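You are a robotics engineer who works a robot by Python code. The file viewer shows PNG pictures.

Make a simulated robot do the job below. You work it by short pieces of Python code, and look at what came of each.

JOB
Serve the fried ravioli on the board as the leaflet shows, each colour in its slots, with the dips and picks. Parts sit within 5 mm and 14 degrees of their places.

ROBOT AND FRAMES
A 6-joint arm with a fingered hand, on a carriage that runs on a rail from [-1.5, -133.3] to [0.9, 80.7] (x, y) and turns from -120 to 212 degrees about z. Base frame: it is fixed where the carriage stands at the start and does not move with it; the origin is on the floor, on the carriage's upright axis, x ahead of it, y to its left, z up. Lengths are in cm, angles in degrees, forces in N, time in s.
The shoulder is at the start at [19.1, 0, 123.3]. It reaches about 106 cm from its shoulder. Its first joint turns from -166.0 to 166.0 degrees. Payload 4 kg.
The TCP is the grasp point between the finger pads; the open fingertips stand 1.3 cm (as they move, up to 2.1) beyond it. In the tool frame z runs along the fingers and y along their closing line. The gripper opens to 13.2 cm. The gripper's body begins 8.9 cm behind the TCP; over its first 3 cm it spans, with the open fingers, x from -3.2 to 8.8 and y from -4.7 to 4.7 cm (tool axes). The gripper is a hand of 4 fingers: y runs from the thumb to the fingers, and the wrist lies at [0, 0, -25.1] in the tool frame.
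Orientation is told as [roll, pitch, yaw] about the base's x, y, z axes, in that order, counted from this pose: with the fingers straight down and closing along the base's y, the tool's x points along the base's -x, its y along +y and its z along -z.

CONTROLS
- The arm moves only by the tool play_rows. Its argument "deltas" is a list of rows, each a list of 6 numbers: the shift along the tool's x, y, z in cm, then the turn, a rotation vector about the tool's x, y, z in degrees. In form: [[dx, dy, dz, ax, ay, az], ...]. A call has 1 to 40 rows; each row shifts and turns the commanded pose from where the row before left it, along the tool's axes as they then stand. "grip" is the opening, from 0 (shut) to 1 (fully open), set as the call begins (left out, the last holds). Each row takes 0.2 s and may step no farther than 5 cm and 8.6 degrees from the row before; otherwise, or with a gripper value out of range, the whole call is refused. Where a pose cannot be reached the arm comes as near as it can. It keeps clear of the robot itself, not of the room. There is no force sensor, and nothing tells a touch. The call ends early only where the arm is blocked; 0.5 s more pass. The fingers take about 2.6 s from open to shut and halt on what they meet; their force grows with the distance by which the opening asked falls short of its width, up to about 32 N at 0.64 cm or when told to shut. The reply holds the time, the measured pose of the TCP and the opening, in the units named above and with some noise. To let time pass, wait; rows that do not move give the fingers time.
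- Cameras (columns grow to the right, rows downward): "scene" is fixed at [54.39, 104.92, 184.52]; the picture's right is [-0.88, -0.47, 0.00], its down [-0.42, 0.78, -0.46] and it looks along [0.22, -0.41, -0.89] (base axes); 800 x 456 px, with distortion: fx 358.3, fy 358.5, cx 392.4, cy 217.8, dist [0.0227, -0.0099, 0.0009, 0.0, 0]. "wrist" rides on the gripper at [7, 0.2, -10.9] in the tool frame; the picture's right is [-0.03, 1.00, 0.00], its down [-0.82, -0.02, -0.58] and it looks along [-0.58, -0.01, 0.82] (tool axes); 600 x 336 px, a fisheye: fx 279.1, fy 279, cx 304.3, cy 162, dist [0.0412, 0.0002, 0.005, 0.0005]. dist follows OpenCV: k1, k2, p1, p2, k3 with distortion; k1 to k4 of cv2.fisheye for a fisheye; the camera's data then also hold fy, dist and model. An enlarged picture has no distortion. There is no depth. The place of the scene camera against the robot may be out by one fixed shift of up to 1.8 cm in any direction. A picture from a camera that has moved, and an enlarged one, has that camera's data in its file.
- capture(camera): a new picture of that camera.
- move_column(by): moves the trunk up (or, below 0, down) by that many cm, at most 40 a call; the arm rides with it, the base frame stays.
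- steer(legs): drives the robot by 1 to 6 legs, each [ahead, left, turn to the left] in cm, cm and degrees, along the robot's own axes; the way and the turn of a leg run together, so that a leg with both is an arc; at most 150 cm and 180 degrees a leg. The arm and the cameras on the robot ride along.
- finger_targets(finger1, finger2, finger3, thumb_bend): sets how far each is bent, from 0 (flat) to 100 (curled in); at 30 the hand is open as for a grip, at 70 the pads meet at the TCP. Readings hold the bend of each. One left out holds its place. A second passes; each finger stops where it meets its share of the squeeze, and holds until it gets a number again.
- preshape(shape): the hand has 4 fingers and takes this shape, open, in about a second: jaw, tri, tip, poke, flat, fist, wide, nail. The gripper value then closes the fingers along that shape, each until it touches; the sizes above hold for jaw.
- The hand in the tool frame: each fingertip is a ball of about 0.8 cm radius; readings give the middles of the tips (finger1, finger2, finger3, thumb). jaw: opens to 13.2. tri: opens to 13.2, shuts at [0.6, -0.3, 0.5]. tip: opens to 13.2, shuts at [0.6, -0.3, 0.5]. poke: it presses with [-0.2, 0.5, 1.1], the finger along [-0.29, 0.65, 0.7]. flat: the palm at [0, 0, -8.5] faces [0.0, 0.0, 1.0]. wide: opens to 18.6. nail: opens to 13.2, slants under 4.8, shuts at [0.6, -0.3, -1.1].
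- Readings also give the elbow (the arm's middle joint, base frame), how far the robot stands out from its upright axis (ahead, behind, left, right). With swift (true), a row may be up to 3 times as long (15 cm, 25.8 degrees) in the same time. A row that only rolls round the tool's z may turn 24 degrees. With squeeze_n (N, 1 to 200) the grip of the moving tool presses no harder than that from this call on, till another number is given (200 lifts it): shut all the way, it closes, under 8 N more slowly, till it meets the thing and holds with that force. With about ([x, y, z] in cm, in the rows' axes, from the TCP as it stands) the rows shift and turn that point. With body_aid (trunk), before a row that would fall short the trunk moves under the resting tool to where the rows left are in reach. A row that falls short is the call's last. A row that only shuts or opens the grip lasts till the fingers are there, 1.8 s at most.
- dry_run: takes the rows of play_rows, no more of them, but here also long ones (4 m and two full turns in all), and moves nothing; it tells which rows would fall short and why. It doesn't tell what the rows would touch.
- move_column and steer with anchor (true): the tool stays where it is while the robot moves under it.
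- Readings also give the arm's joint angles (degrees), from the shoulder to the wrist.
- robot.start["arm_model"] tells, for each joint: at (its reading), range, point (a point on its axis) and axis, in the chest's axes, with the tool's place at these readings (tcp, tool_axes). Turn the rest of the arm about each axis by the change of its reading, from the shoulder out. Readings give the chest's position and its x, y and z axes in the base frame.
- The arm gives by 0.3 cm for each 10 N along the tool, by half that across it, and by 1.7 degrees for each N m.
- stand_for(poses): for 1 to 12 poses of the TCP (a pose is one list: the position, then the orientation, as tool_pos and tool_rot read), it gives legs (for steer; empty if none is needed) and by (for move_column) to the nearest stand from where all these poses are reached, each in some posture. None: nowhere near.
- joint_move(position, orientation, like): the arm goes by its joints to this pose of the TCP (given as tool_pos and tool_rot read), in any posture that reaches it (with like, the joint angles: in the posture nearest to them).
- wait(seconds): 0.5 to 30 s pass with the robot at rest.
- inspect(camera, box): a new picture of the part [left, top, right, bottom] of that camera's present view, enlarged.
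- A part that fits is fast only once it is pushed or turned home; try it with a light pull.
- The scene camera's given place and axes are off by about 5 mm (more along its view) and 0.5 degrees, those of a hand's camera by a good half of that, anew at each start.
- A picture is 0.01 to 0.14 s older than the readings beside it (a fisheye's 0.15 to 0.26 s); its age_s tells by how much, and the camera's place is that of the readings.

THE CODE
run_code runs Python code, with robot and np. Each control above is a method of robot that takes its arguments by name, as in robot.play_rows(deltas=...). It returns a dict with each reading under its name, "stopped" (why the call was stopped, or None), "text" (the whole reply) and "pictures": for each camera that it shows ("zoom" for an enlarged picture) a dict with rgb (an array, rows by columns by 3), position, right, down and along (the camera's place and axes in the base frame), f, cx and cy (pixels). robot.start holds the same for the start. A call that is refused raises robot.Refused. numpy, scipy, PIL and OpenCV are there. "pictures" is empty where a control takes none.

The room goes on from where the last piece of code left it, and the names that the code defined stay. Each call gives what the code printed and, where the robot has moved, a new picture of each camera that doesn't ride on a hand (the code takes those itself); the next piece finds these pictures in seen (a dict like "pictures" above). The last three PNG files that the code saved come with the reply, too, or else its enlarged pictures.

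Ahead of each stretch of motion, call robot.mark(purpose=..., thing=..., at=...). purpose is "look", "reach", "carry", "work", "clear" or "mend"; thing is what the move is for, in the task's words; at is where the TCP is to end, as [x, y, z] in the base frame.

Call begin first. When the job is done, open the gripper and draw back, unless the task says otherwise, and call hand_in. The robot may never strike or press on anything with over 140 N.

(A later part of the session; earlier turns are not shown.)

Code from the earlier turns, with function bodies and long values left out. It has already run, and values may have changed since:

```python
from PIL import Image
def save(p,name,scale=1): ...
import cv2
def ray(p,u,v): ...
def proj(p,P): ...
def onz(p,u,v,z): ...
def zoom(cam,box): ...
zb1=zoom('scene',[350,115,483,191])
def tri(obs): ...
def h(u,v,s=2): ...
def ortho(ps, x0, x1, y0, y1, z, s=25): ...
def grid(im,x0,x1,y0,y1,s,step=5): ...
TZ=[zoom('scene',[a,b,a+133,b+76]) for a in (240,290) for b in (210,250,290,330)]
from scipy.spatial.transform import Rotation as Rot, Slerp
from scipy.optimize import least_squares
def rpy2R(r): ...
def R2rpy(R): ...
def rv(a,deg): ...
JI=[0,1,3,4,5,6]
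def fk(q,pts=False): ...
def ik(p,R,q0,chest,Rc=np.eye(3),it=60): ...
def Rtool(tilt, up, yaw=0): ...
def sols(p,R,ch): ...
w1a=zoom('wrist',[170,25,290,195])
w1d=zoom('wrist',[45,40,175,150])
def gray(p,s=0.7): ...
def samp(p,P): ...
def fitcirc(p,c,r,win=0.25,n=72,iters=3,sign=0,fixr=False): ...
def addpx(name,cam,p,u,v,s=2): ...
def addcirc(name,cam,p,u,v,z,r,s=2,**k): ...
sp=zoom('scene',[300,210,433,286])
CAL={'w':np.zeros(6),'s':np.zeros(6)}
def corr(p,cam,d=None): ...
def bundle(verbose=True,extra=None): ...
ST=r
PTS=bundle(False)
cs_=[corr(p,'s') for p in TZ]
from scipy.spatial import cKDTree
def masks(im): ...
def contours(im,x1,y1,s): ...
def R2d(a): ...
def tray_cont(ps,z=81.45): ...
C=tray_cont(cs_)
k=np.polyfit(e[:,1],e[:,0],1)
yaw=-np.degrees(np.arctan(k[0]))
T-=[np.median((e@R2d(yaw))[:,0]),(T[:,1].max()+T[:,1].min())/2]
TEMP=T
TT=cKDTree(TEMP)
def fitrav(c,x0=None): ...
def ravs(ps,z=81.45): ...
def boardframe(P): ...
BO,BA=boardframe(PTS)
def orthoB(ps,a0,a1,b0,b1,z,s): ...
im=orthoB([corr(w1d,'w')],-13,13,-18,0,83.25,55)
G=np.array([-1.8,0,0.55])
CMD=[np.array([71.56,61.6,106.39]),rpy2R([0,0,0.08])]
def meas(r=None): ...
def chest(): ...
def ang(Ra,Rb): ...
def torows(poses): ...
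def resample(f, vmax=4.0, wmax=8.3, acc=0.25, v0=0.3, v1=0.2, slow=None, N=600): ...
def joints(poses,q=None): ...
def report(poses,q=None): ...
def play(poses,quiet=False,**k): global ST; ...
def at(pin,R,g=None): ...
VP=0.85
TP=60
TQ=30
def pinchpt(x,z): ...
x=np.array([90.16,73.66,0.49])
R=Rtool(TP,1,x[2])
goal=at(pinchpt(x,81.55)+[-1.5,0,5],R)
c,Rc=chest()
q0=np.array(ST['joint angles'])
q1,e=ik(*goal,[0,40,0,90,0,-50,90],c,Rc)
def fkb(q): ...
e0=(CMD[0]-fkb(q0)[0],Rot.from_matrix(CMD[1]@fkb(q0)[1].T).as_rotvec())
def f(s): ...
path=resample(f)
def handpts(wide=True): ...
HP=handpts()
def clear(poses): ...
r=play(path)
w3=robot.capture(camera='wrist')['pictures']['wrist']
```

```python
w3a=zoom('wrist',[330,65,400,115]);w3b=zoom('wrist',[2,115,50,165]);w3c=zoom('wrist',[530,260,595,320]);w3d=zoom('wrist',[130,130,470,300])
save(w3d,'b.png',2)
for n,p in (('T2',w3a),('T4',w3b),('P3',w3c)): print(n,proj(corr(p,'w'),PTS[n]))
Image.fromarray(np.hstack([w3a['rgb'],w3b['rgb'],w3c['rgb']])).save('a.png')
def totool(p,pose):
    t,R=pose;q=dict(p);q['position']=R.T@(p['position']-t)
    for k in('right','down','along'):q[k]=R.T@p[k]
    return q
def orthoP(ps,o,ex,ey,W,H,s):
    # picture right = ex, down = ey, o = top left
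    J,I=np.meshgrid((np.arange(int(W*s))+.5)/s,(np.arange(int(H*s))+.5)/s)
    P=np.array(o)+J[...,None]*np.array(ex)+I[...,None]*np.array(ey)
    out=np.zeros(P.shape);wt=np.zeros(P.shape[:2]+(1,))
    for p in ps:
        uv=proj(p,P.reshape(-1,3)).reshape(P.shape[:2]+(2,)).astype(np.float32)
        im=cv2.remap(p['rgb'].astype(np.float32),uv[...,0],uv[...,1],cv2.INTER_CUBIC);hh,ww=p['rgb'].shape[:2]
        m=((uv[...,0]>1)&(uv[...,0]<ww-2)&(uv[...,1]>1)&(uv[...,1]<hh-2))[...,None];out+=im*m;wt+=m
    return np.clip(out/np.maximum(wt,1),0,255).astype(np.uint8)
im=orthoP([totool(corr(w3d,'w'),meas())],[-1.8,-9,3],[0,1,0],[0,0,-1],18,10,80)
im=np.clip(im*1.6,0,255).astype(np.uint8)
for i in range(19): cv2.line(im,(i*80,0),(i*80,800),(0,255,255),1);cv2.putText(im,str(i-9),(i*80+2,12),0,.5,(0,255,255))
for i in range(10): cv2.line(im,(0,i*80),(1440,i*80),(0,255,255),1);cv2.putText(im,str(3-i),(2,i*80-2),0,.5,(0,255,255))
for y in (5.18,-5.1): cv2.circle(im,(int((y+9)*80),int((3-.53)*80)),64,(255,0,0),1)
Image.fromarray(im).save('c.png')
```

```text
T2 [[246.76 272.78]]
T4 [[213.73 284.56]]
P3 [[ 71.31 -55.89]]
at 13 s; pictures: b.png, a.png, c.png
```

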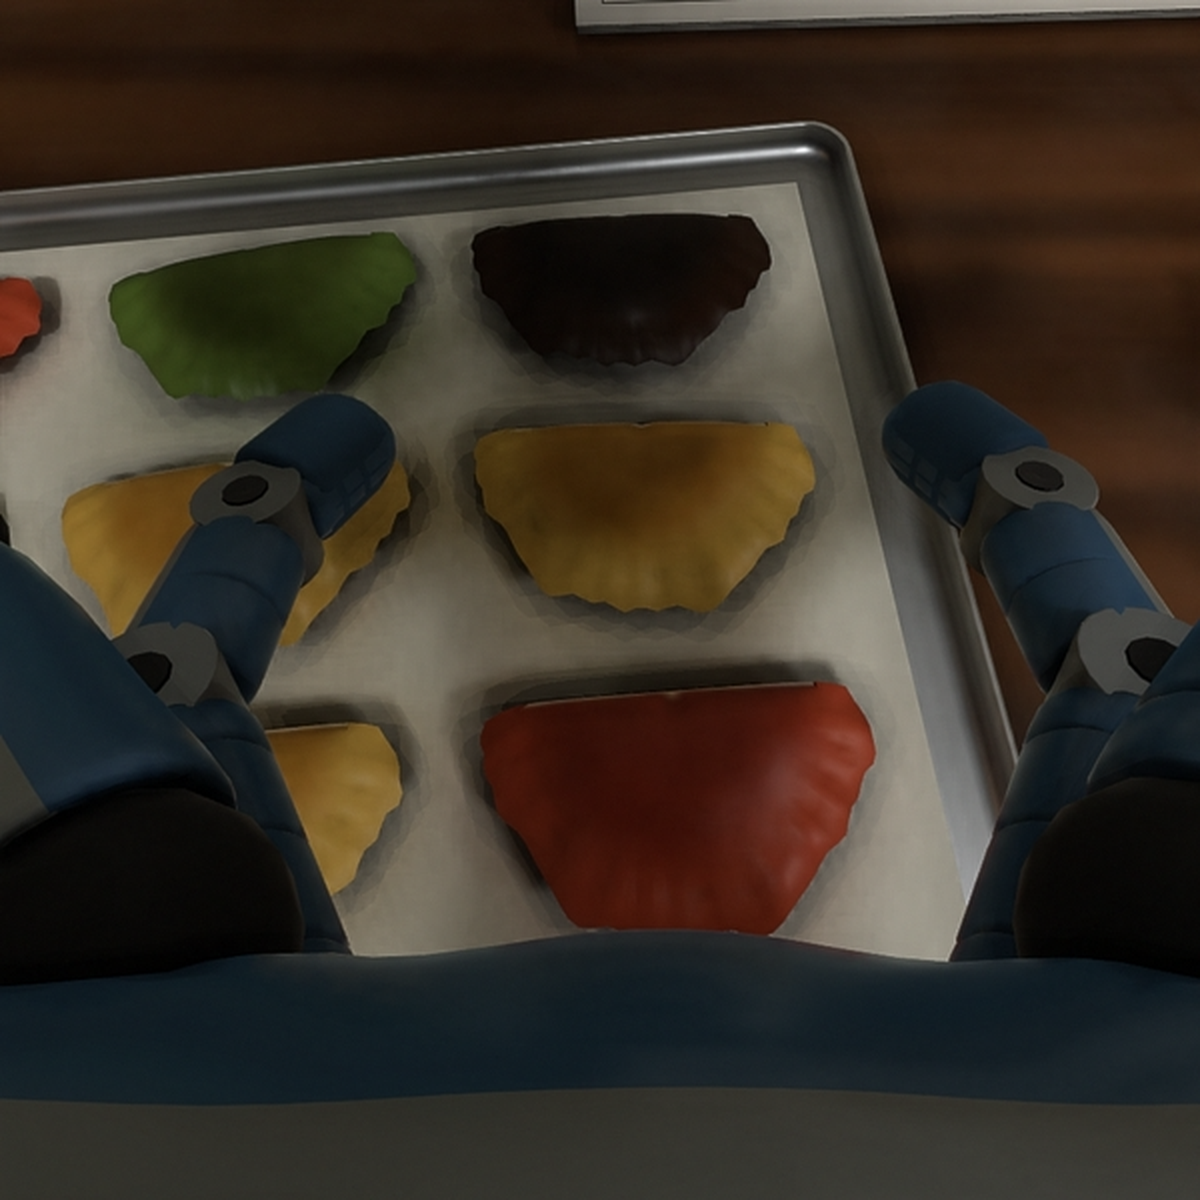

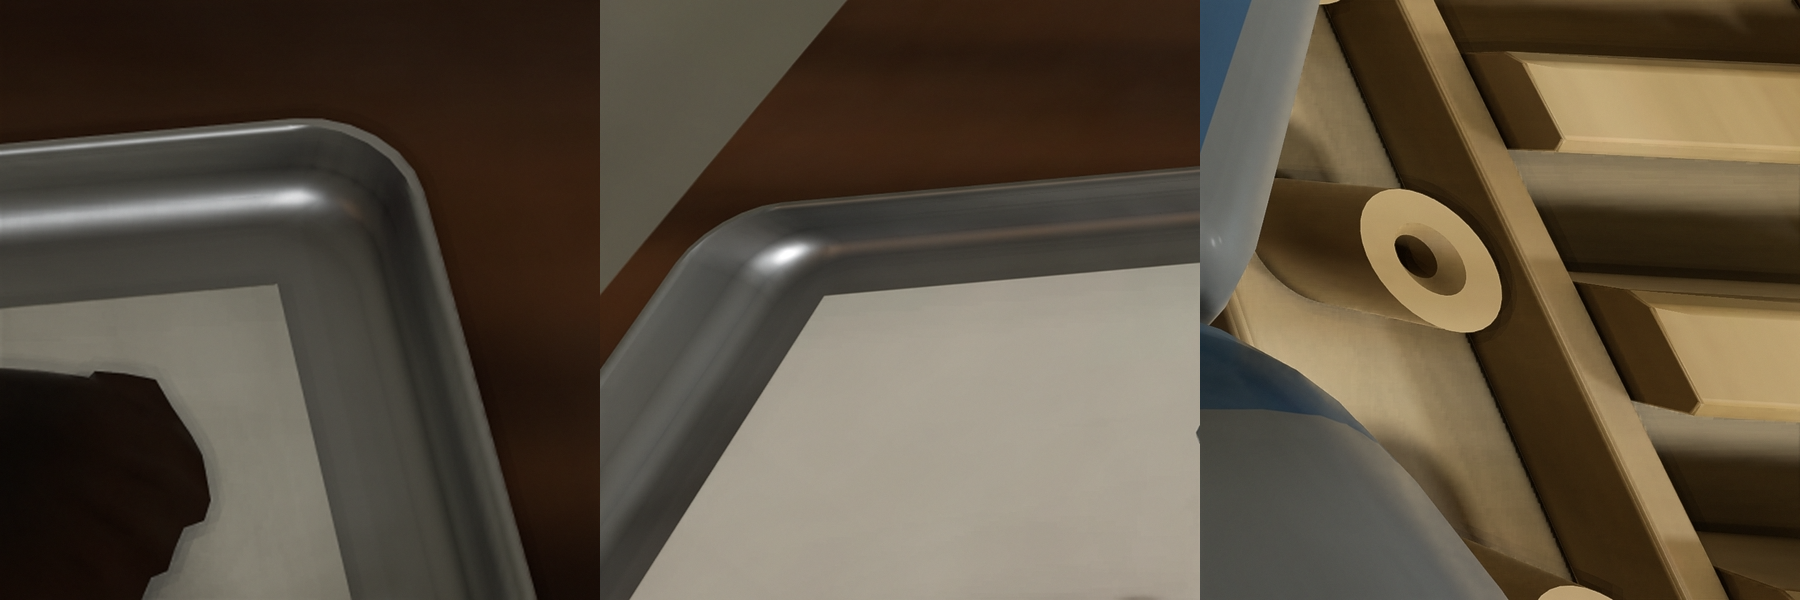

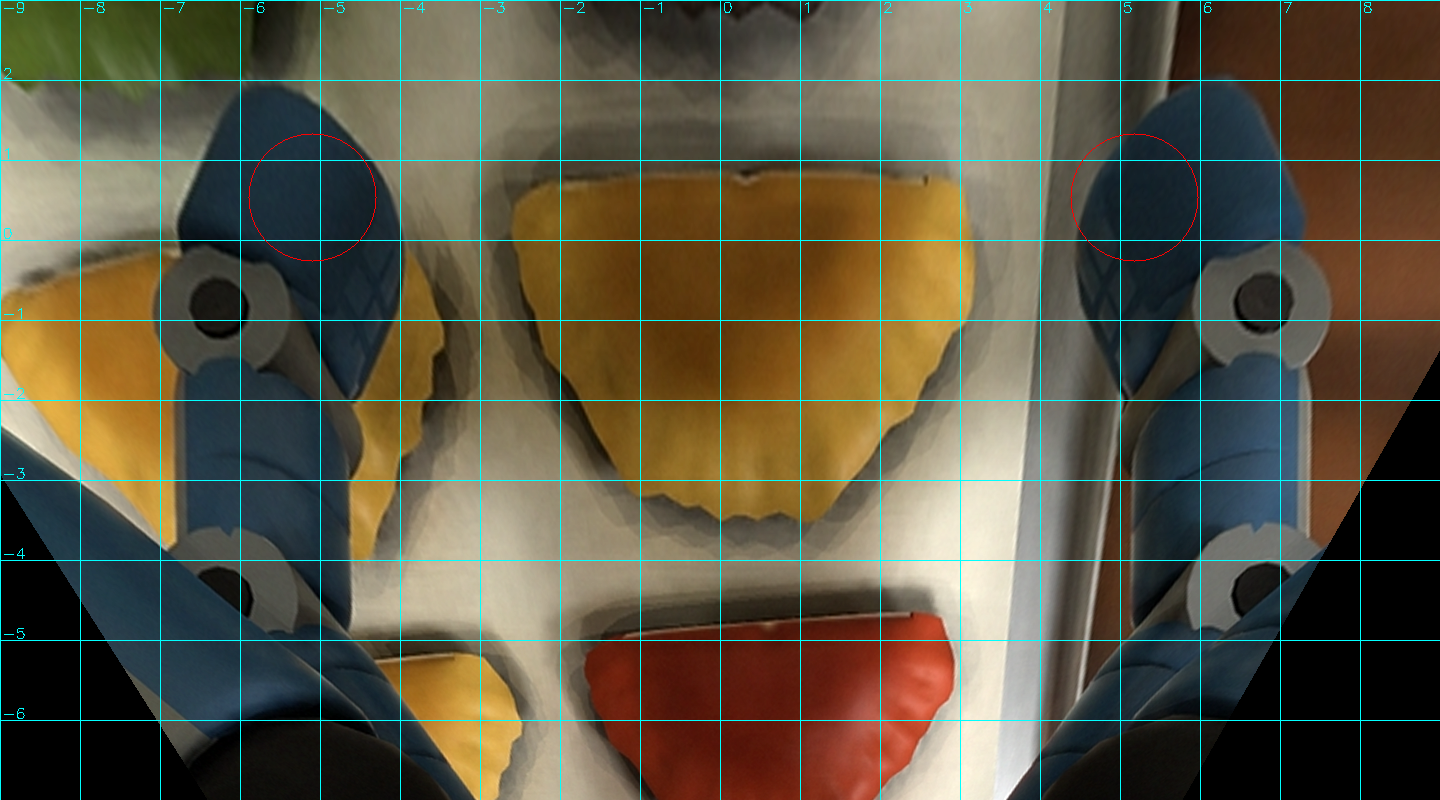

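```python
addpx('T2','w',w3a,277.5,284,s=1);addpx('T4','w',w3b,224,295.5,s=1);addcirc('P2','w',w3c,231,260,83.47,1.0,s=1,win=.15,fixr=True)
PTS=bundle()
BO,BA=boardframe(PTS);print(BO,BA)
for t in ravs([corr(p,'s') for p in TZ],PTS['T1'][2]+.97): print(t)
print('wrist');
for t in ravs([corr(w3d,'w')],PTS['T1'][2]+.97): print(t)
```

```text
P2 w [79.62 55.89 83.47] moved [0.03 0.01] r 1.000 e 0.004
{'w': array([-0.2 ,  0.04, -0.01, -0.03, -0.03, -0.19]), 's': array([ 0.69,  0.48,  0.57,  0.42, -0.38, -0.32])} sd [0.05 0.06 0.24 0.08 0.05 0.05 0.31 0.23 0.29 0.12 0.15 0.06]
pose dev [[ 0.   -0.   -0.    0.    0.02 -0.01]
 [ 0.01  0.   -0.   -0.02  0.02 -0.03]
 [-0.02 -0.   -0.01  0.01 -0.05 -0.01]
 [-0.   -0.    0.01  0.01 -0.    0.05]]
A1 [73.07 70.55 81.69] [0.13 0.04 0.24] [0.05 0.05]
A2 [73.22 74.19 81.28] [0.13 0.04 0.23] [0.03 0.03]
B1 [74.06  1.48 83.69] [0.13 0.06 0.23] [0. 0.]
B2 [72.09  9.18 83.69] [0.13 0.06 0.23] [0. 0.]
B3 [81.71  3.46 83.69] [0.14 0.06 0.23] [0.04 0.04]
GC [113.56  10.04  83.99] [0.15 0.06 0.23] [0. 0.]
KA [75.76  3.89 88.59] [0.13 0.06 0.22] [0.01 0.01]
KB [74.74  7.77 88.59] [0.13 0.06 0.22] [0.01 0.01]
KC [79.34  5.1  88.59] [0.13 0.06 0.22] [0.02 0.02]
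N1 [77.44 72.42 81.59] [0.13 0.04 0.23] [0. 0.]
P1 [74.64 56.35 83.47] [0.13 0.04 0.22] [0. 0.]
P2 [79.62 56.11 83.47] [0.13 0.04 0.22] [0.01 0.01 0.02]
P3 [84.6  55.88 83.47] [0.13 0.04 0.22] [0.   0.01 0.  ]
P4 [89.58 55.65 83.47] [0.13 0.04 0.22] [0.02 0.01 0.01]
R1 [73.51 38.67 82.19] [0.13 0.05 0.22] [0.01 0.01 0.02 0.01]
R2 [81.28 38.3  82.19] [0.13 0.05 0.22] [0.02 0.01 0.01]
R3 [89.05 37.92 82.19] [0.13 0.05 0.22] [0.01 0.01]
T1 [72.57 66.35 80.48] [0.13 0.04 0.23] [0.01 0.01]
T2 [98.39 68.68 80.48] [0.14 0.04 0.23] [0.01 0.01 0.01]
T3 [ 68.86 107.08  80.48] [0.13 0.1  0.23] [0.02 0.01]
T4 [ 94.71 109.4   80.48] [0.15 0.12 0.23] [0.01 0.   0.01]
P1 [-7.49 17.72]; P2 [-2.5  17.72]; P3 [ 2.48 17.73]; P4 [ 7.47 17.73]; R1 [-7.78  0.01]; R2 [-0.  0.]; R3 [ 7.78 -0.01]; [81.28 38.29] -2.718037354684915
('G', array([77.52, 72.35,  4.88]), 28.6871875, np.float64(0.028266046384514146))
('G', array([95.45, 83.96, 10.53]), 28.546875, np.float64(0.01778073366372826))
('G', array([88.27, 93.34, -0.08]), 28.970625000000002, np.float64(0.021183459817470378))
('G', array([ 74.86, 102.14,   3.44]), 28.955624999999998, np.float64(0.021788598865378685))
('R', array([83.78, 72.9 ,  3.64]), 29.111874999999998, np.float64(0.01417473610693509))
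('R', array([82.  , 92.76,  6.38]), 28.5390625, np.float64(0.0270294956648162))
('R', array([94.52, 93.89,  2.84]), 28.656875000000003, np.float64(0.031085348847175072))
('R', array([ 87.37, 103.26,  11.71]), 28.830000000000002, np.float64(0.026276758920218395))
('Y', array([90.06, 73.47,  0.48]), 29.270937500000002, np.float64(0.013788384700128987))
('Y', array([82.91, 82.84,  5.71]), 29.2659375, np.float64(0.006067707865332795))
('Y', array([89.17, 83.4 ,  8.14]), 29.216874999999998, np.float64(0.012865985250044383))
('Y', array([ 81.13, 102.7 ,   9.23]), 29.1703125, np.float64(0.014506640391067072))
wrist
('G', array([95.46, 83.95, 10.43]), 29.8671875, np.float64(0.04023955790023273))
('Y', array([90.07, 73.45,  0.67]), 15.92125, np.float64(0.02900601314797774))
at 13 s; pictures: none, as the robot has not moved
```

```python
s3=zoom('scene',[290,200,423,276]);save(s3,'a.png',2)
f1=zoom('wrist',[500,105,575,200]);f4=zoom('wrist',[40,115,110,185])
Image.fromarray(np.clip(np.hstack([f1['rgb'],f4['rgb']])*1.5,0,255).astype(np.uint8)).save('b.png')
POSE3=meas()
```

```text
at 13 s; pictures: a.png, b.png
```

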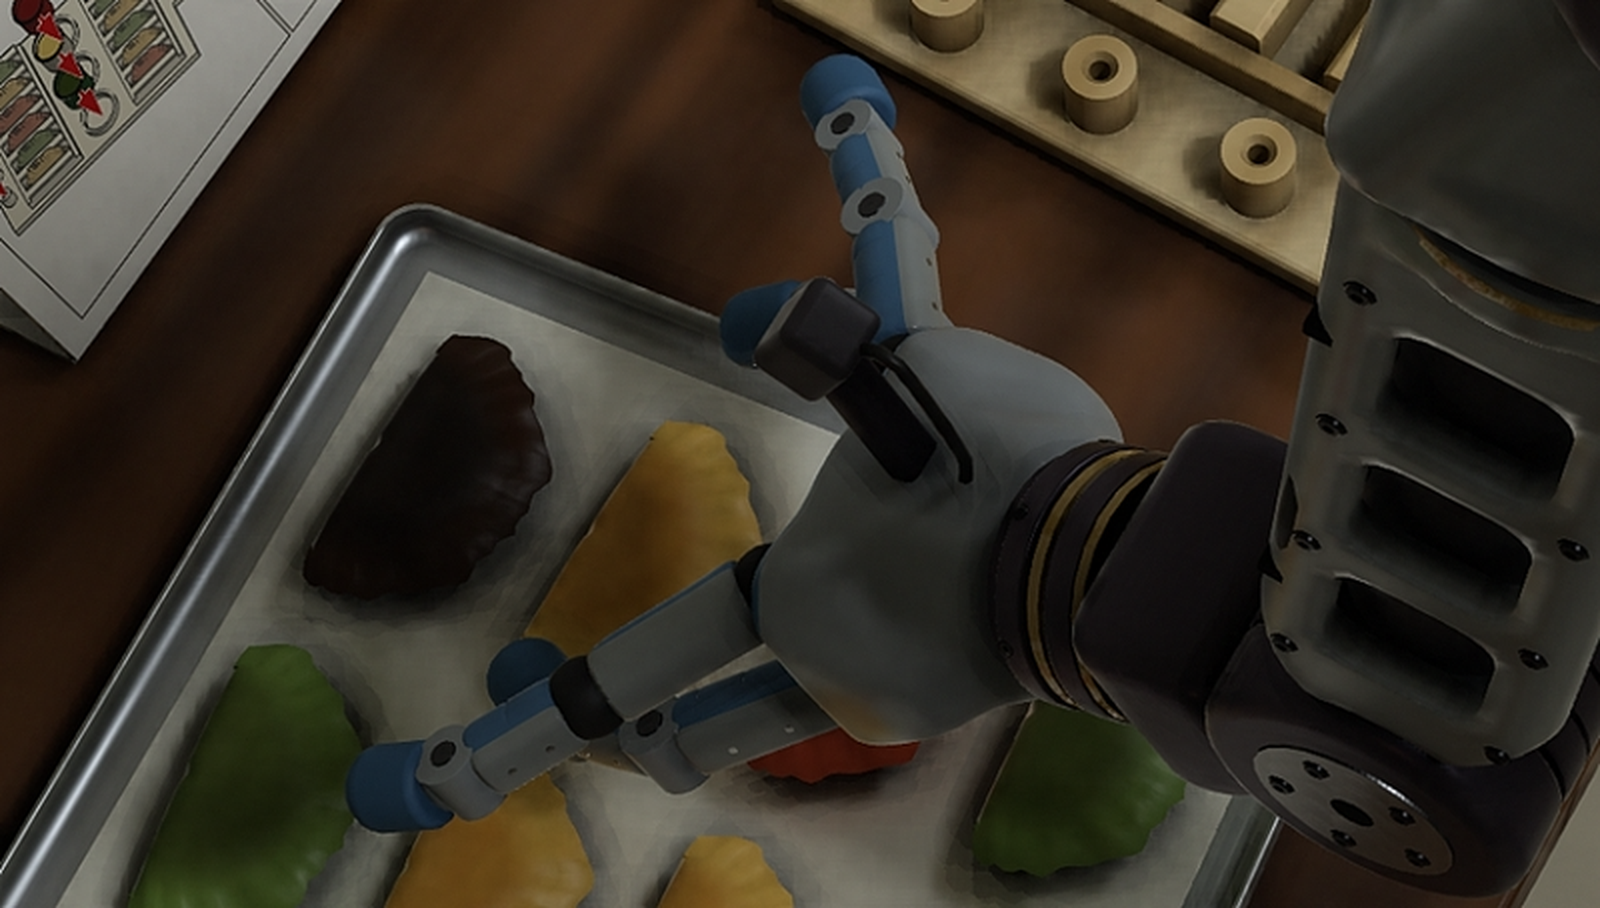

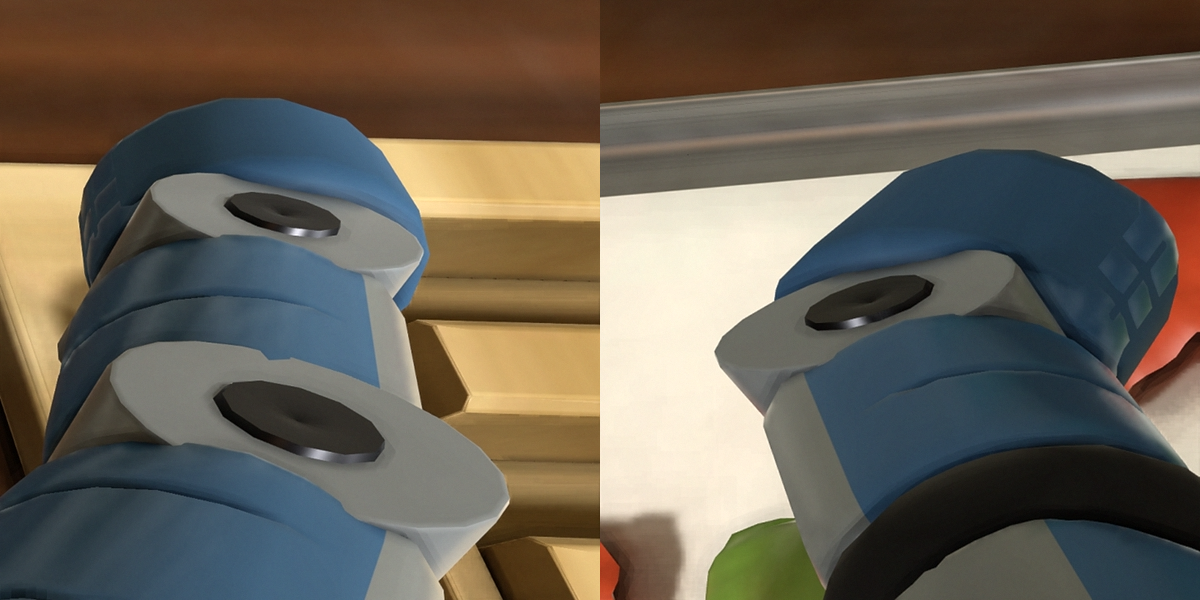

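```python
for n,pw,a,b in (('D1',f1,(285,211),(843,123)),('D2',f1,(302,416),(872,204)),('D4',f4,(270,298),(443,750))):
    addpx(n,'w',pw,*a,s=1);addpx(n,'s',s3,*b)
PTS=bundle(False);print(CAL,{n:PTS[n] for n in('T1','T2','P1','P4')})
for n in('D1','D2','D4'): print(n,POSE3[1].T@(PTS[n]-POSE3[0]))
def overlay(p,balls,s=2,gain=1.5):
    im=cv2.resize(np.clip(p['rgb']*gain,0,255).astype(np.uint8),None,fx=s,fy=s,interpolation=cv2.INTER_CUBIC)
    for c,r in balls:
        d=np.array(c)-p['position'];d/=np.linalg.norm(d);e1=np.cross(d,[.3,.5,.8]);e1/=np.linalg.norm(e1);e2=np.cross(d,e1)
        a=np.linspace(0,2*np.pi,40)[:,None];uv=(proj(p,np.array(c)+r*(np.cos(a)*e1+np.sin(a)*e2))+.5)*s-.5
        cv2.polylines(im,[np.round(uv*16).astype(np.int32)],True,(255,0,0),1,cv2.LINE_AA,4)
    return im
tips=np.array(ST['fingertips'])@POSE3[1].T+POSE3[0]
A=overlay(corr(s3,'s'),[(t,.8) for t in tips],3)[60:1320,450:1500]
t1=np.array([[1.8,7.4,.5],[-1.8,7.4,.5]])@rpy2R([0,0,.1]).T+[71.56,61.57,106.39]
B=overlay(corr(sp,'s'),[(t,.8) for t in t1],3)[0:420,1550:2100]
Image.fromarray(A).save('a.png');Image.fromarray(B).resize((1100,840)).save('b.png')
Image.fromarray(overlay(corr(w3d,'w'),[(t,.8) for t in tips],3)[450:1050]).save('c.png')
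```

```text
{'w': array([-0.18,  0.08, -0.02,  0.03, -0.04, -0.19]), 's': array([ 0.43,  0.49,  0.58,  0.43, -0.25, -0.36])} {'T1': array([72.57, 66.37, 80.49]), 'T2': array([98.36, 68.68, 80.49]), 'P1': array([74.64, 56.36, 83.48]), 'P4': array([89.58, 55.67, 83.47])}
D1 [ 2.65  9.06 -3.32]
D2 [ 2.71  6.9  -5.89]
D4 [ 2.66 -9.25 -3.74]
at 13 s; pictures: a.png, b.png, c.png
```

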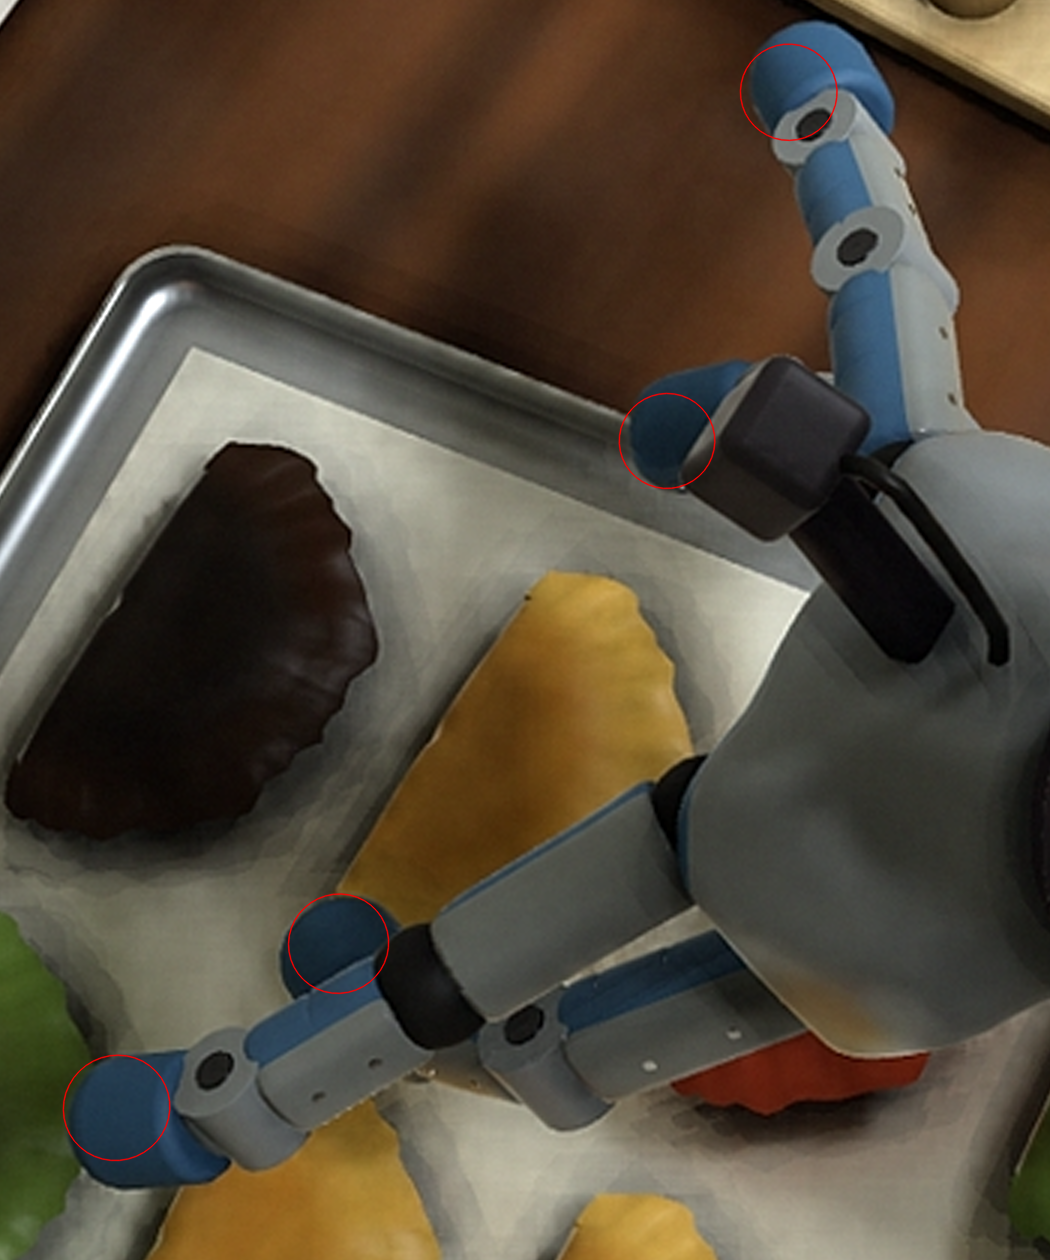

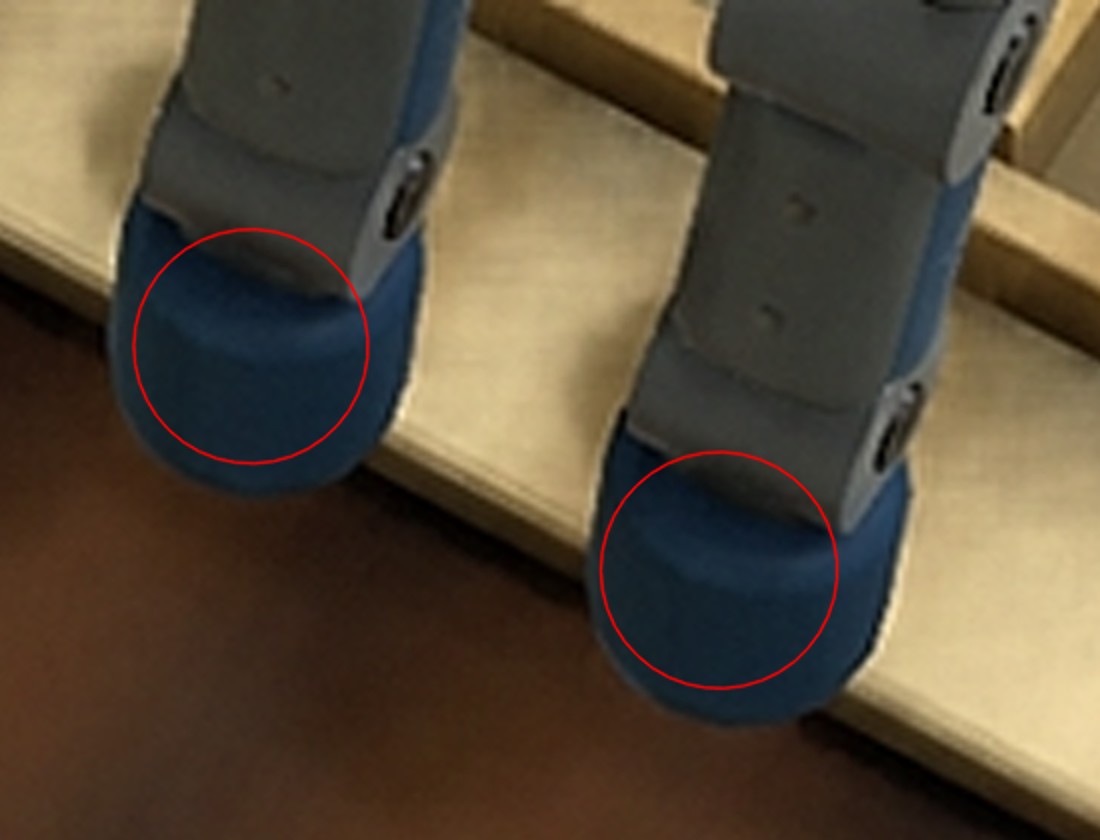

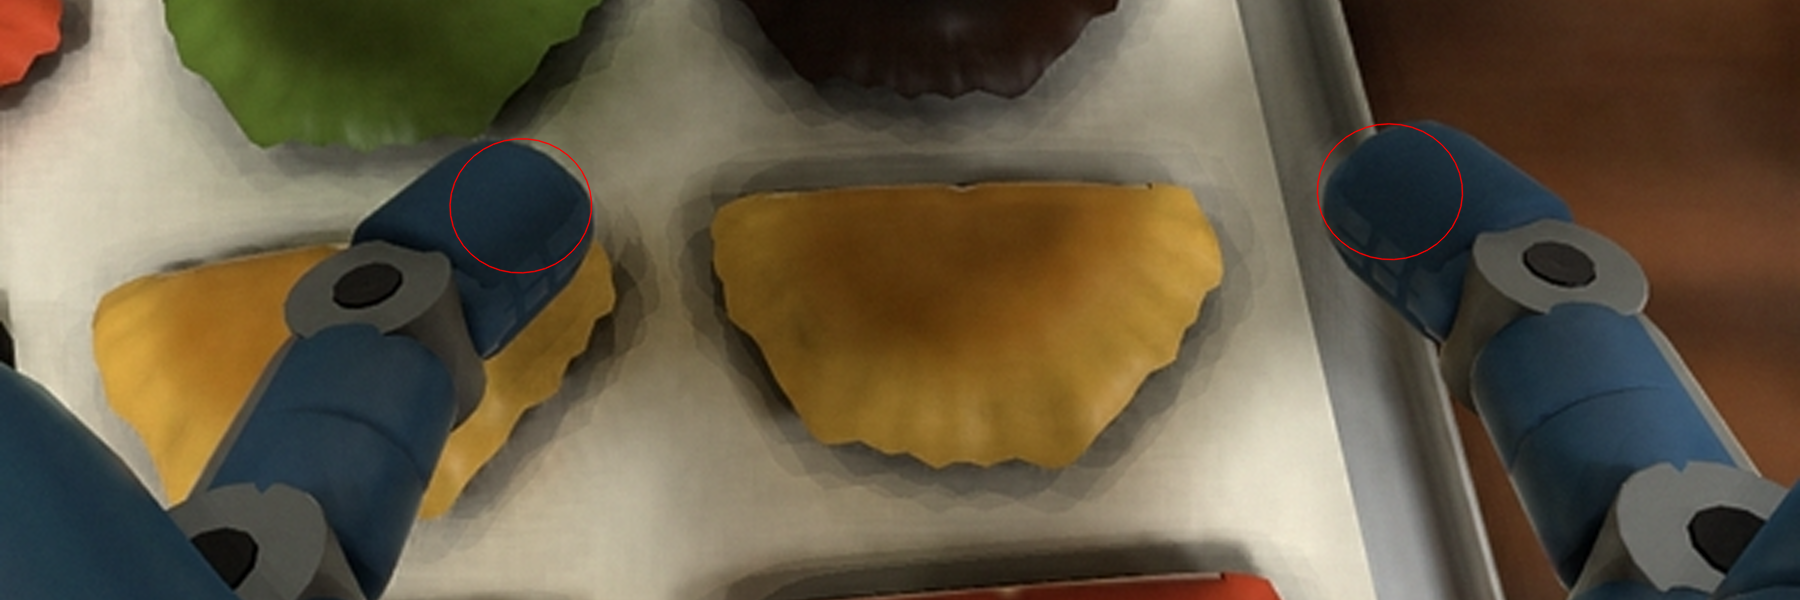

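```python
def polyline(W,rad=3.0,n=12):
    W=[np.array(w,float) for w in W];rad=np.broadcast_to(rad,(max(len(W)-2,0),));P=[W[0]]
    for i in range(1,len(W)-1):
        a,b,c=W[i-1],W[i],W[i+1];la=np.linalg.norm(b-a);lc=np.linalg.norm(c-b)
        if la<1e-6 or lc<1e-6: continue
        ra=min(rad[i-1],la*(.95 if i==1 else .5));rc=min(rad[i-1],lc*(.95 if i==len(W)-2 else .5))
        p0=b+(a-b)/la*ra;p2=b+(c-b)/lc*rc
        for t in np.linspace(0,1,n): P.append((1-t)**2*p0+2*t*(1-t)*b+t*t*p2)
    P.append(W[-1]);P=np.array(P);L=np.r_[0,np.cumsum(np.linalg.norm(np.diff(P,axis=0),axis=1)+1e-9)]
    return (lambda s:np.array([np.interp(s*L[-1],L,P[:,k]) for k in range(3)])),L[-1]
def pin(g=None): return CMD[0]+CMD[1]@(G if g is None else g)
def line(W,R=None,g=None,rad=3.0,**k):
    f,L=polyline([pin(g)]+list(W),rad);Ra=CMD[1].copy();R=Ra if R is None else R;w=Rot.from_matrix(Ra.T@R).as_rotvec()
    return resample(lambda s:at(f(s),Ra@Rot.from_rotvec(w*min(1,s*1.6)).as_matrix(),g),N=200,**k)
ZM=81.47;ZP=81.6
RV=ravs([corr(p,'s') for p in TZ],ZM);x=[t[1] for t in RV if t[0]=='Y'][0];print(x)
BIAS=meas()[0]-CMD[0];print(BIAS)
R=Rtool(TP,1,x[2]);P=pinchpt(x,ZP)-[-0.07,0,-0.03];fw=np.r_[R2d(x[2])@[1,0],0]
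path=line([P-1.6*fw+[0,0,.15],P],R,rad=1.5,vmax=1.3,v1=.25);print(np.array([p+Q@G for p,Q in path]))
r=play(path,squeeze_n=12);print(r['fingertips'])
w4=zoom('wrist',[130,130,470,300]);Image.fromarray(np.clip(w4['rgb']*1.4,0,255).astype(np.uint8)[130:470]).resize((1800,1020),Image.LANCZOS).save('a.png')
save(zoom('scene',[290,210,423,286]),'b.png',2)
```

```text
[90.05 73.49  0.59]
[-0.11  0.01 -0.04]
[[87.8  73.63 86.04]
 [87.77 73.6  85.24]
 [87.74 73.56 84.14]
 [87.73 73.51 82.92]
 [88.16 73.48 82.02]
 [88.83 73.48 81.7 ]
 [89.27 73.49 81.63]]
t 14.4 pos [89.64 73.33 83.37] err [-0.06 -0.16 -0.09] rot err [-0.1   0.1  -0.06] bend [2.0, 44.0, 44.0, 0.0] J [-3.9, 71.3, 0.0, 104.5, 3.7, -55.8, 89.6]
[[1.77, 10.18, -1.29], [-1.77, 5.18, 0.53], [-1.77, -5.1, 0.53], [1.84, -10.08, -1.38]]
at 14 s; pictures: scene, a.png, b.png
```

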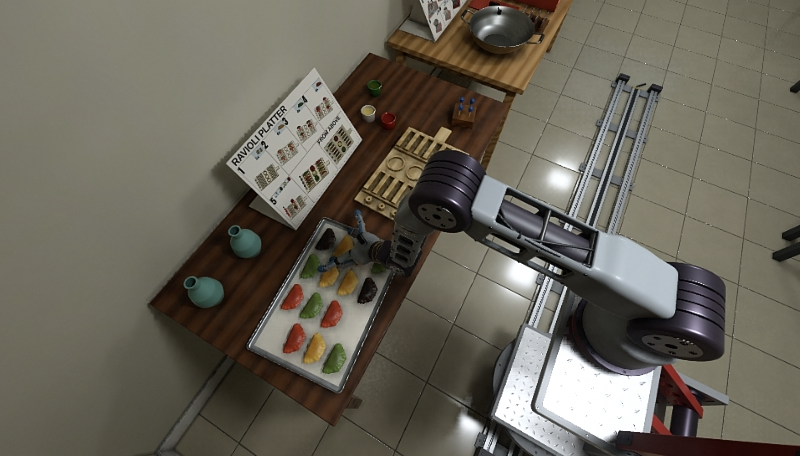

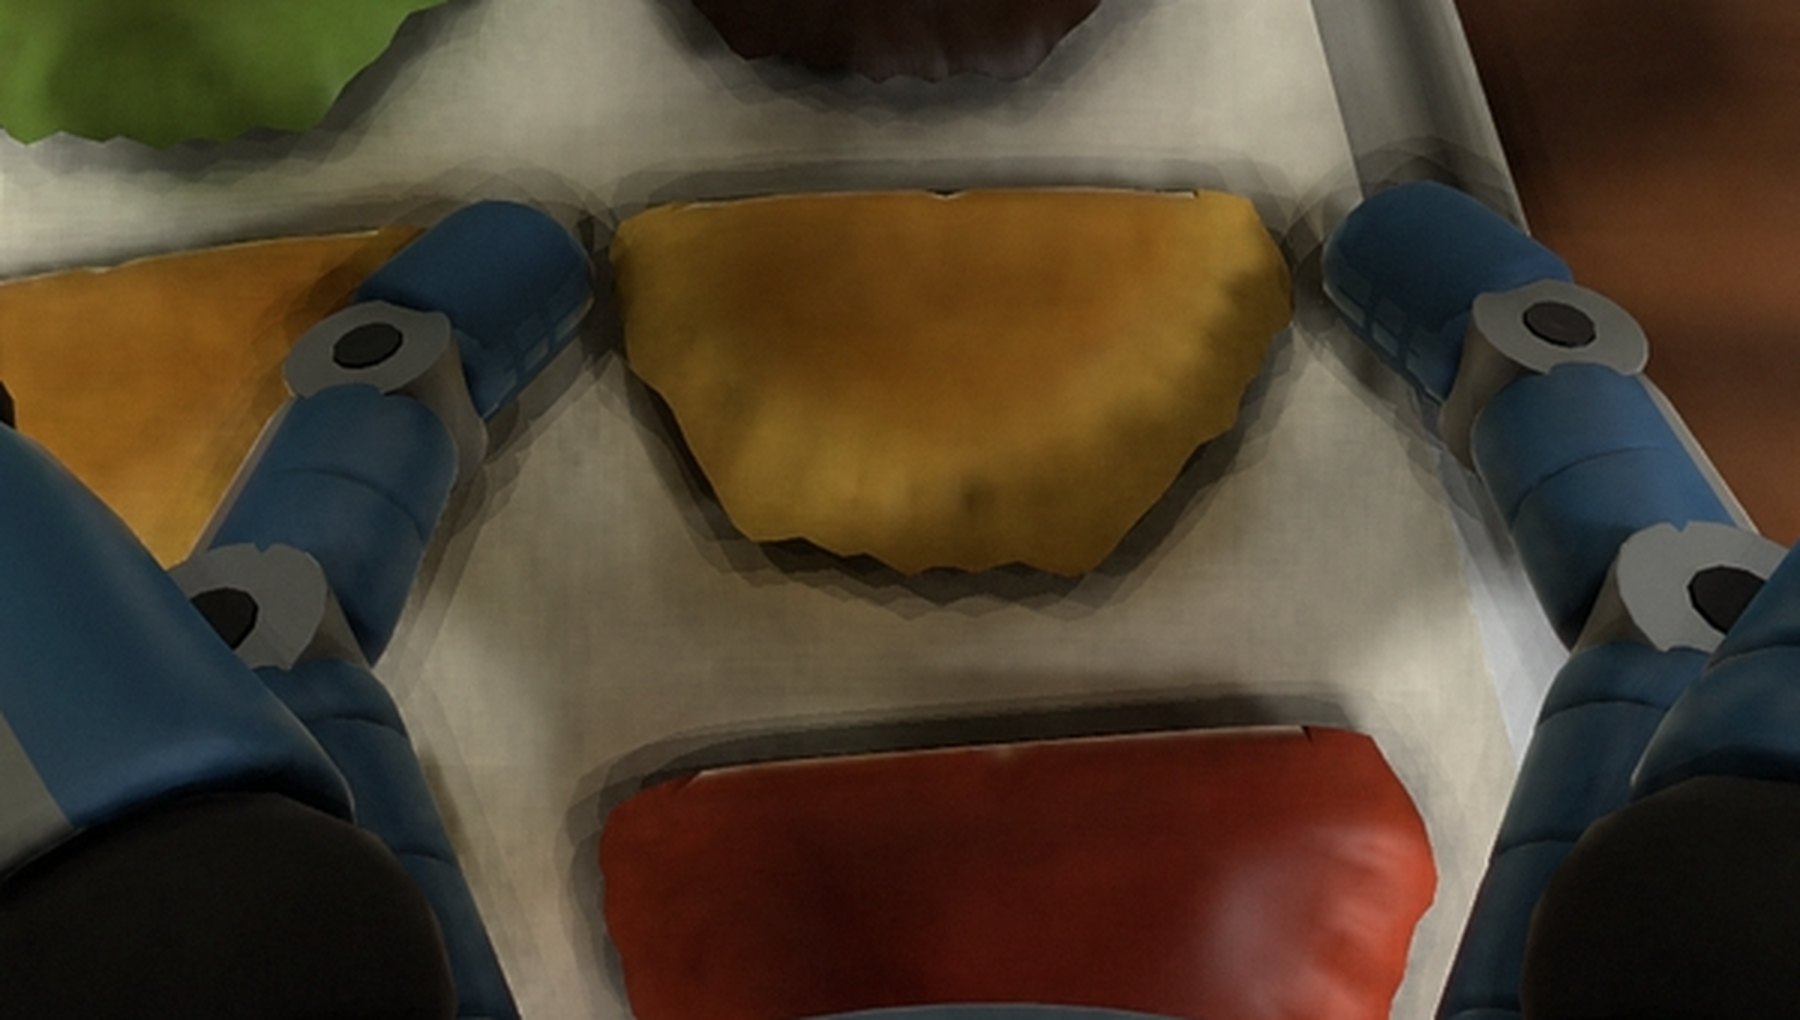

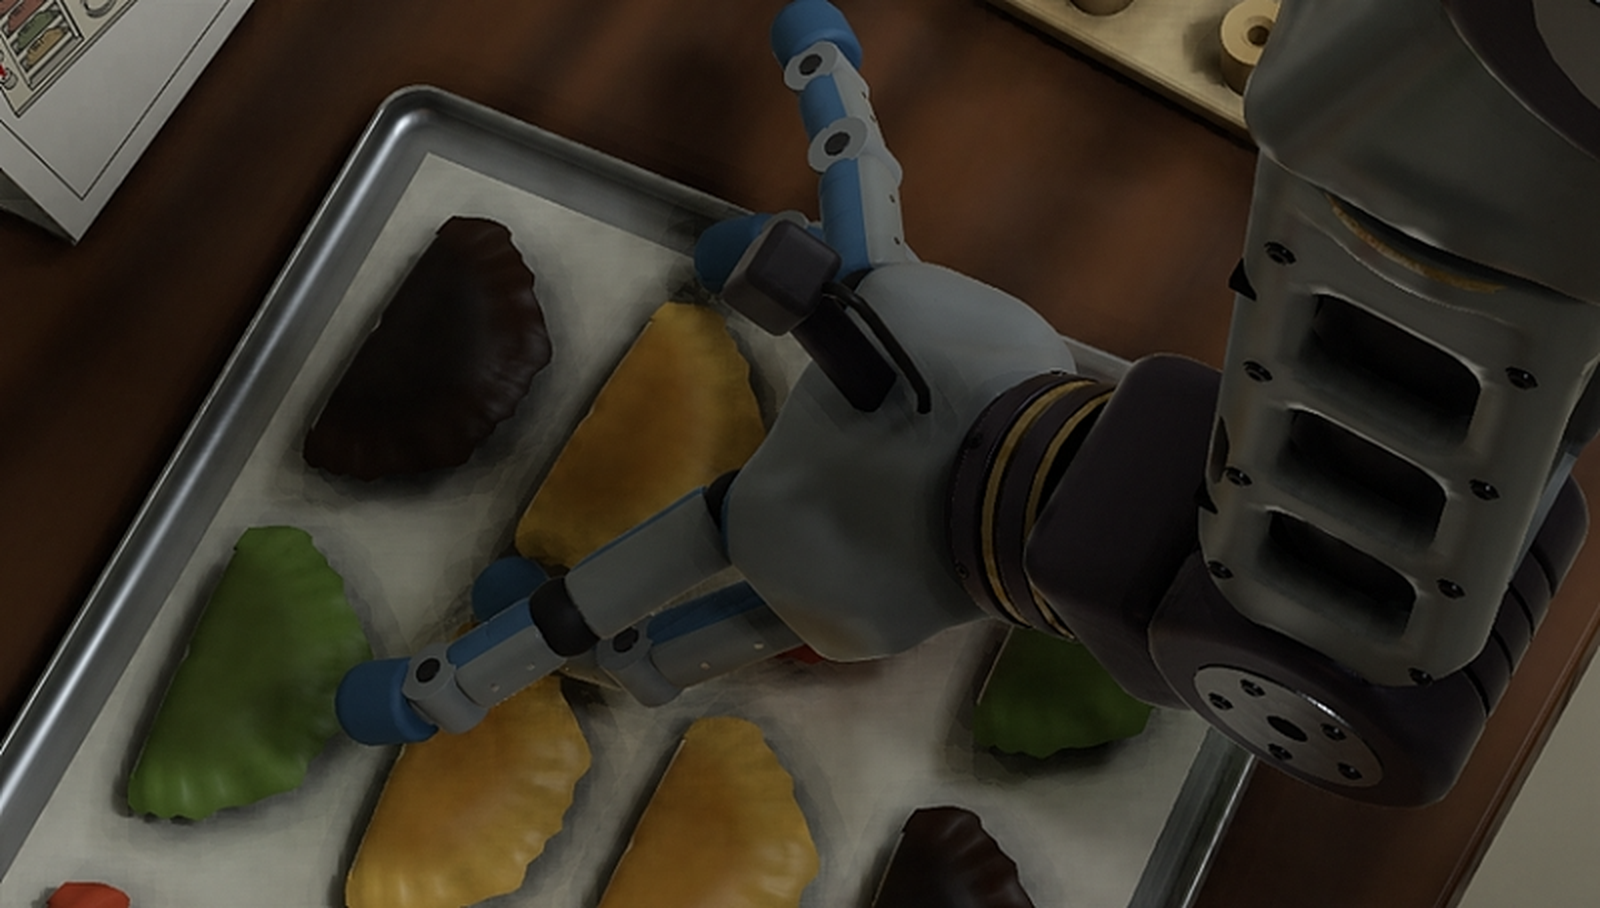

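```python
def wview(name='a.png',gain=1.4):
    w=zoom('wrist',[130,130,470,300]);Image.fromarray(np.clip(w['rgb']*gain,0,255).astype(np.uint8)[130:470]).resize((1500,850),Image.LANCZOS).save(name);return w
def fing(b2,b3=None,**k):
    global ST
    ST=robot.finger_targets(finger2=b2,finger3=b2 if b3 is None else b3,**k);print('t',ST['time'],ST['bend'],ST['fingertips'][1:3],ST['tool_pos'],ST['stopped']);return ST
fing(52)
w5=wview();POSE5=meas()
save(zoom('scene',[290,210,423,286]),'b.png',1.6)
```

```text
t 15.3 [2.0, 47.0, 47.0, 0.0] [[-1.81, 4.6, 0.55], [-1.76, -4.62, 0.46]] [89.62, 73.34, 83.37] None
at 15 s; pictures: scene, a.png, b.png
```

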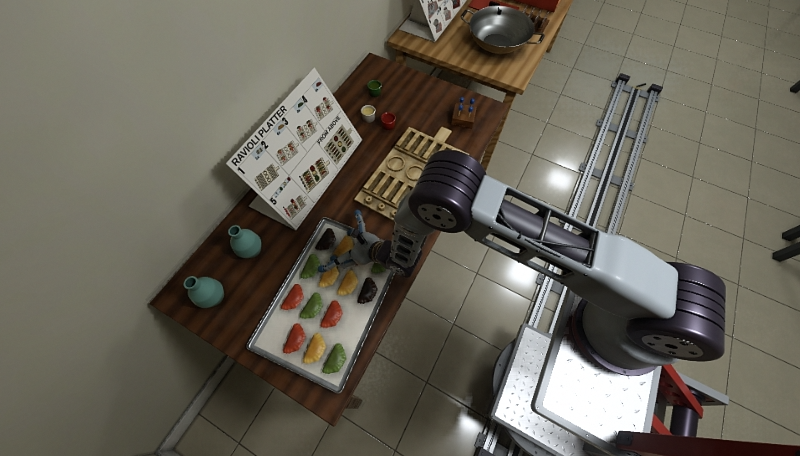

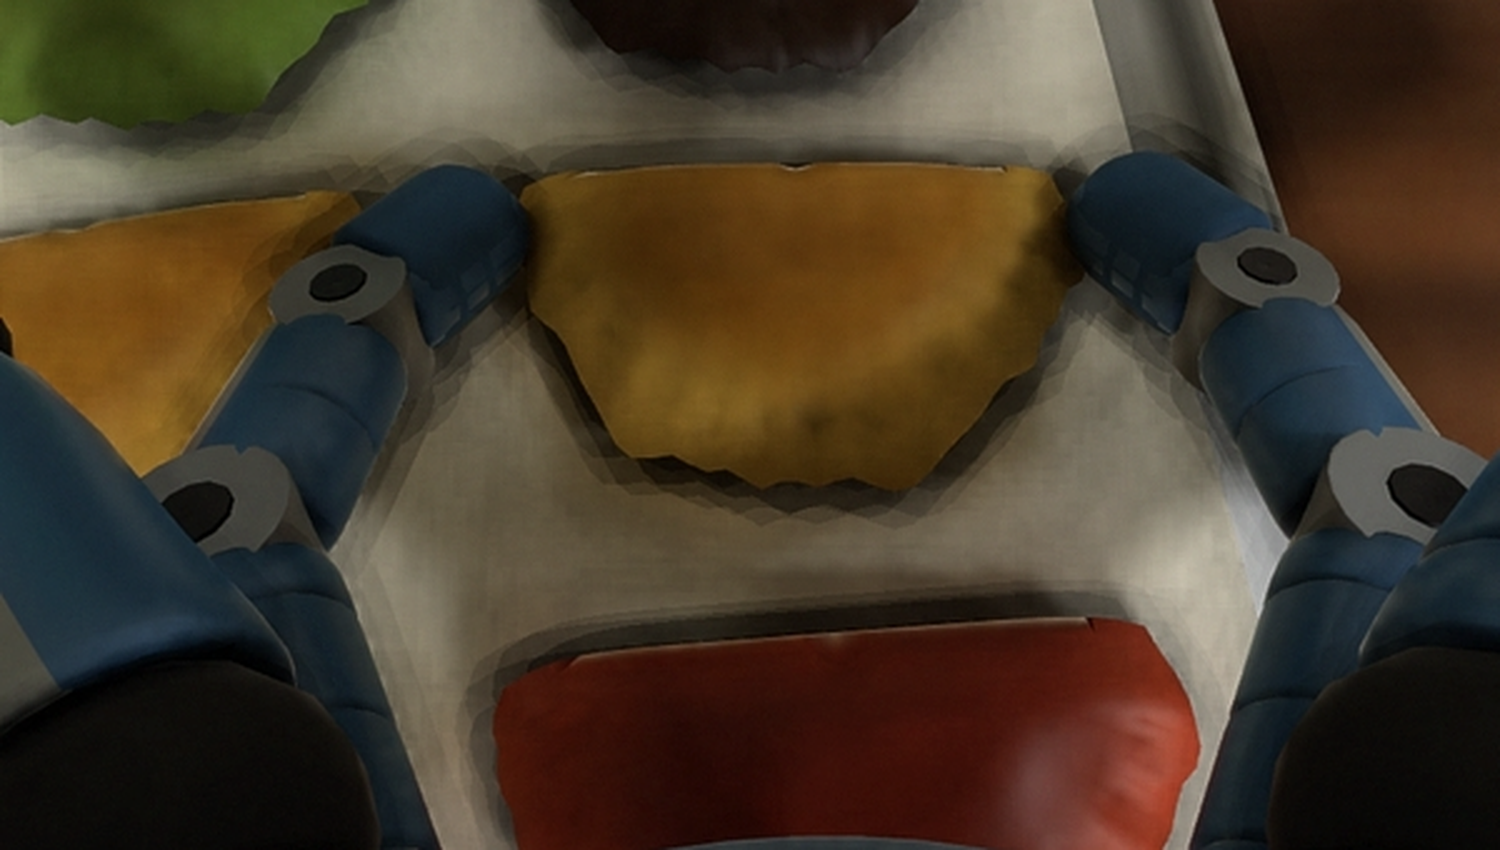

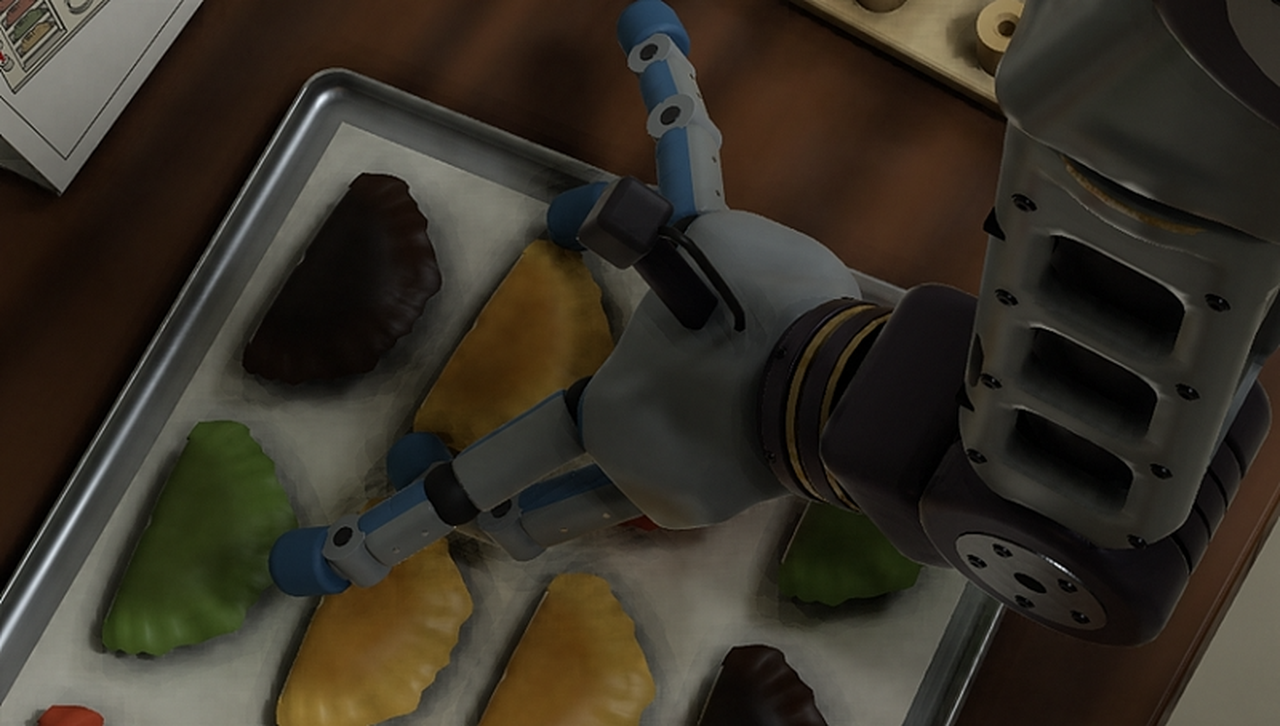

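```python
def slot(side,k):  # side +1: pick side, -1: handle side; k=1 far .. 6 near
    return BO+R2d(BA)@[9-3.6*(k-1),10.45*side]
BO,BA=boardframe(PTS);ZB=81.27;ZQ=ZB+2.5
robot.mark(purpose='carry',thing='yellow ravioli',at=list(np.round(at(np.r_[slot(1,2),ZQ],Rtool(TQ,0,BA))[0],1)))
r=play(line([pin()+[-.3,0,3.5]],vmax=1.6,v1=.4));print(r['fingertips'])
w6=wview();POSE6=meas()
save(zoom('scene',[290,205,423,281]),'b.png',1.6)
```

```text
P1 [-7.48 17.72]; P2 [-2.5  17.72]; P3 [ 2.48 17.73]; P4 [ 7.47 17.74]; R1 [-7.78  0.01]; R2 [-0.  0.]; R3 [ 7.78 -0.01]; t 16.5 pos [89.43 73.22 86.81] err [ 0.03 -0.27 -0.15] rot err [-0.1   0.1  -0.16] bend [2.0, 47.0, 47.0, 0.0] J [-3.8, 66.5, 0.0, 108.2, 3.7, -54.8, 89.5]
[[1.77, 10.18, -1.29], [-1.81, 4.6, 0.55], [-1.76, -4.62, 0.46], [1.84, -10.08, -1.38]]
at 17 s; pictures: scene, a.png, b.png
```

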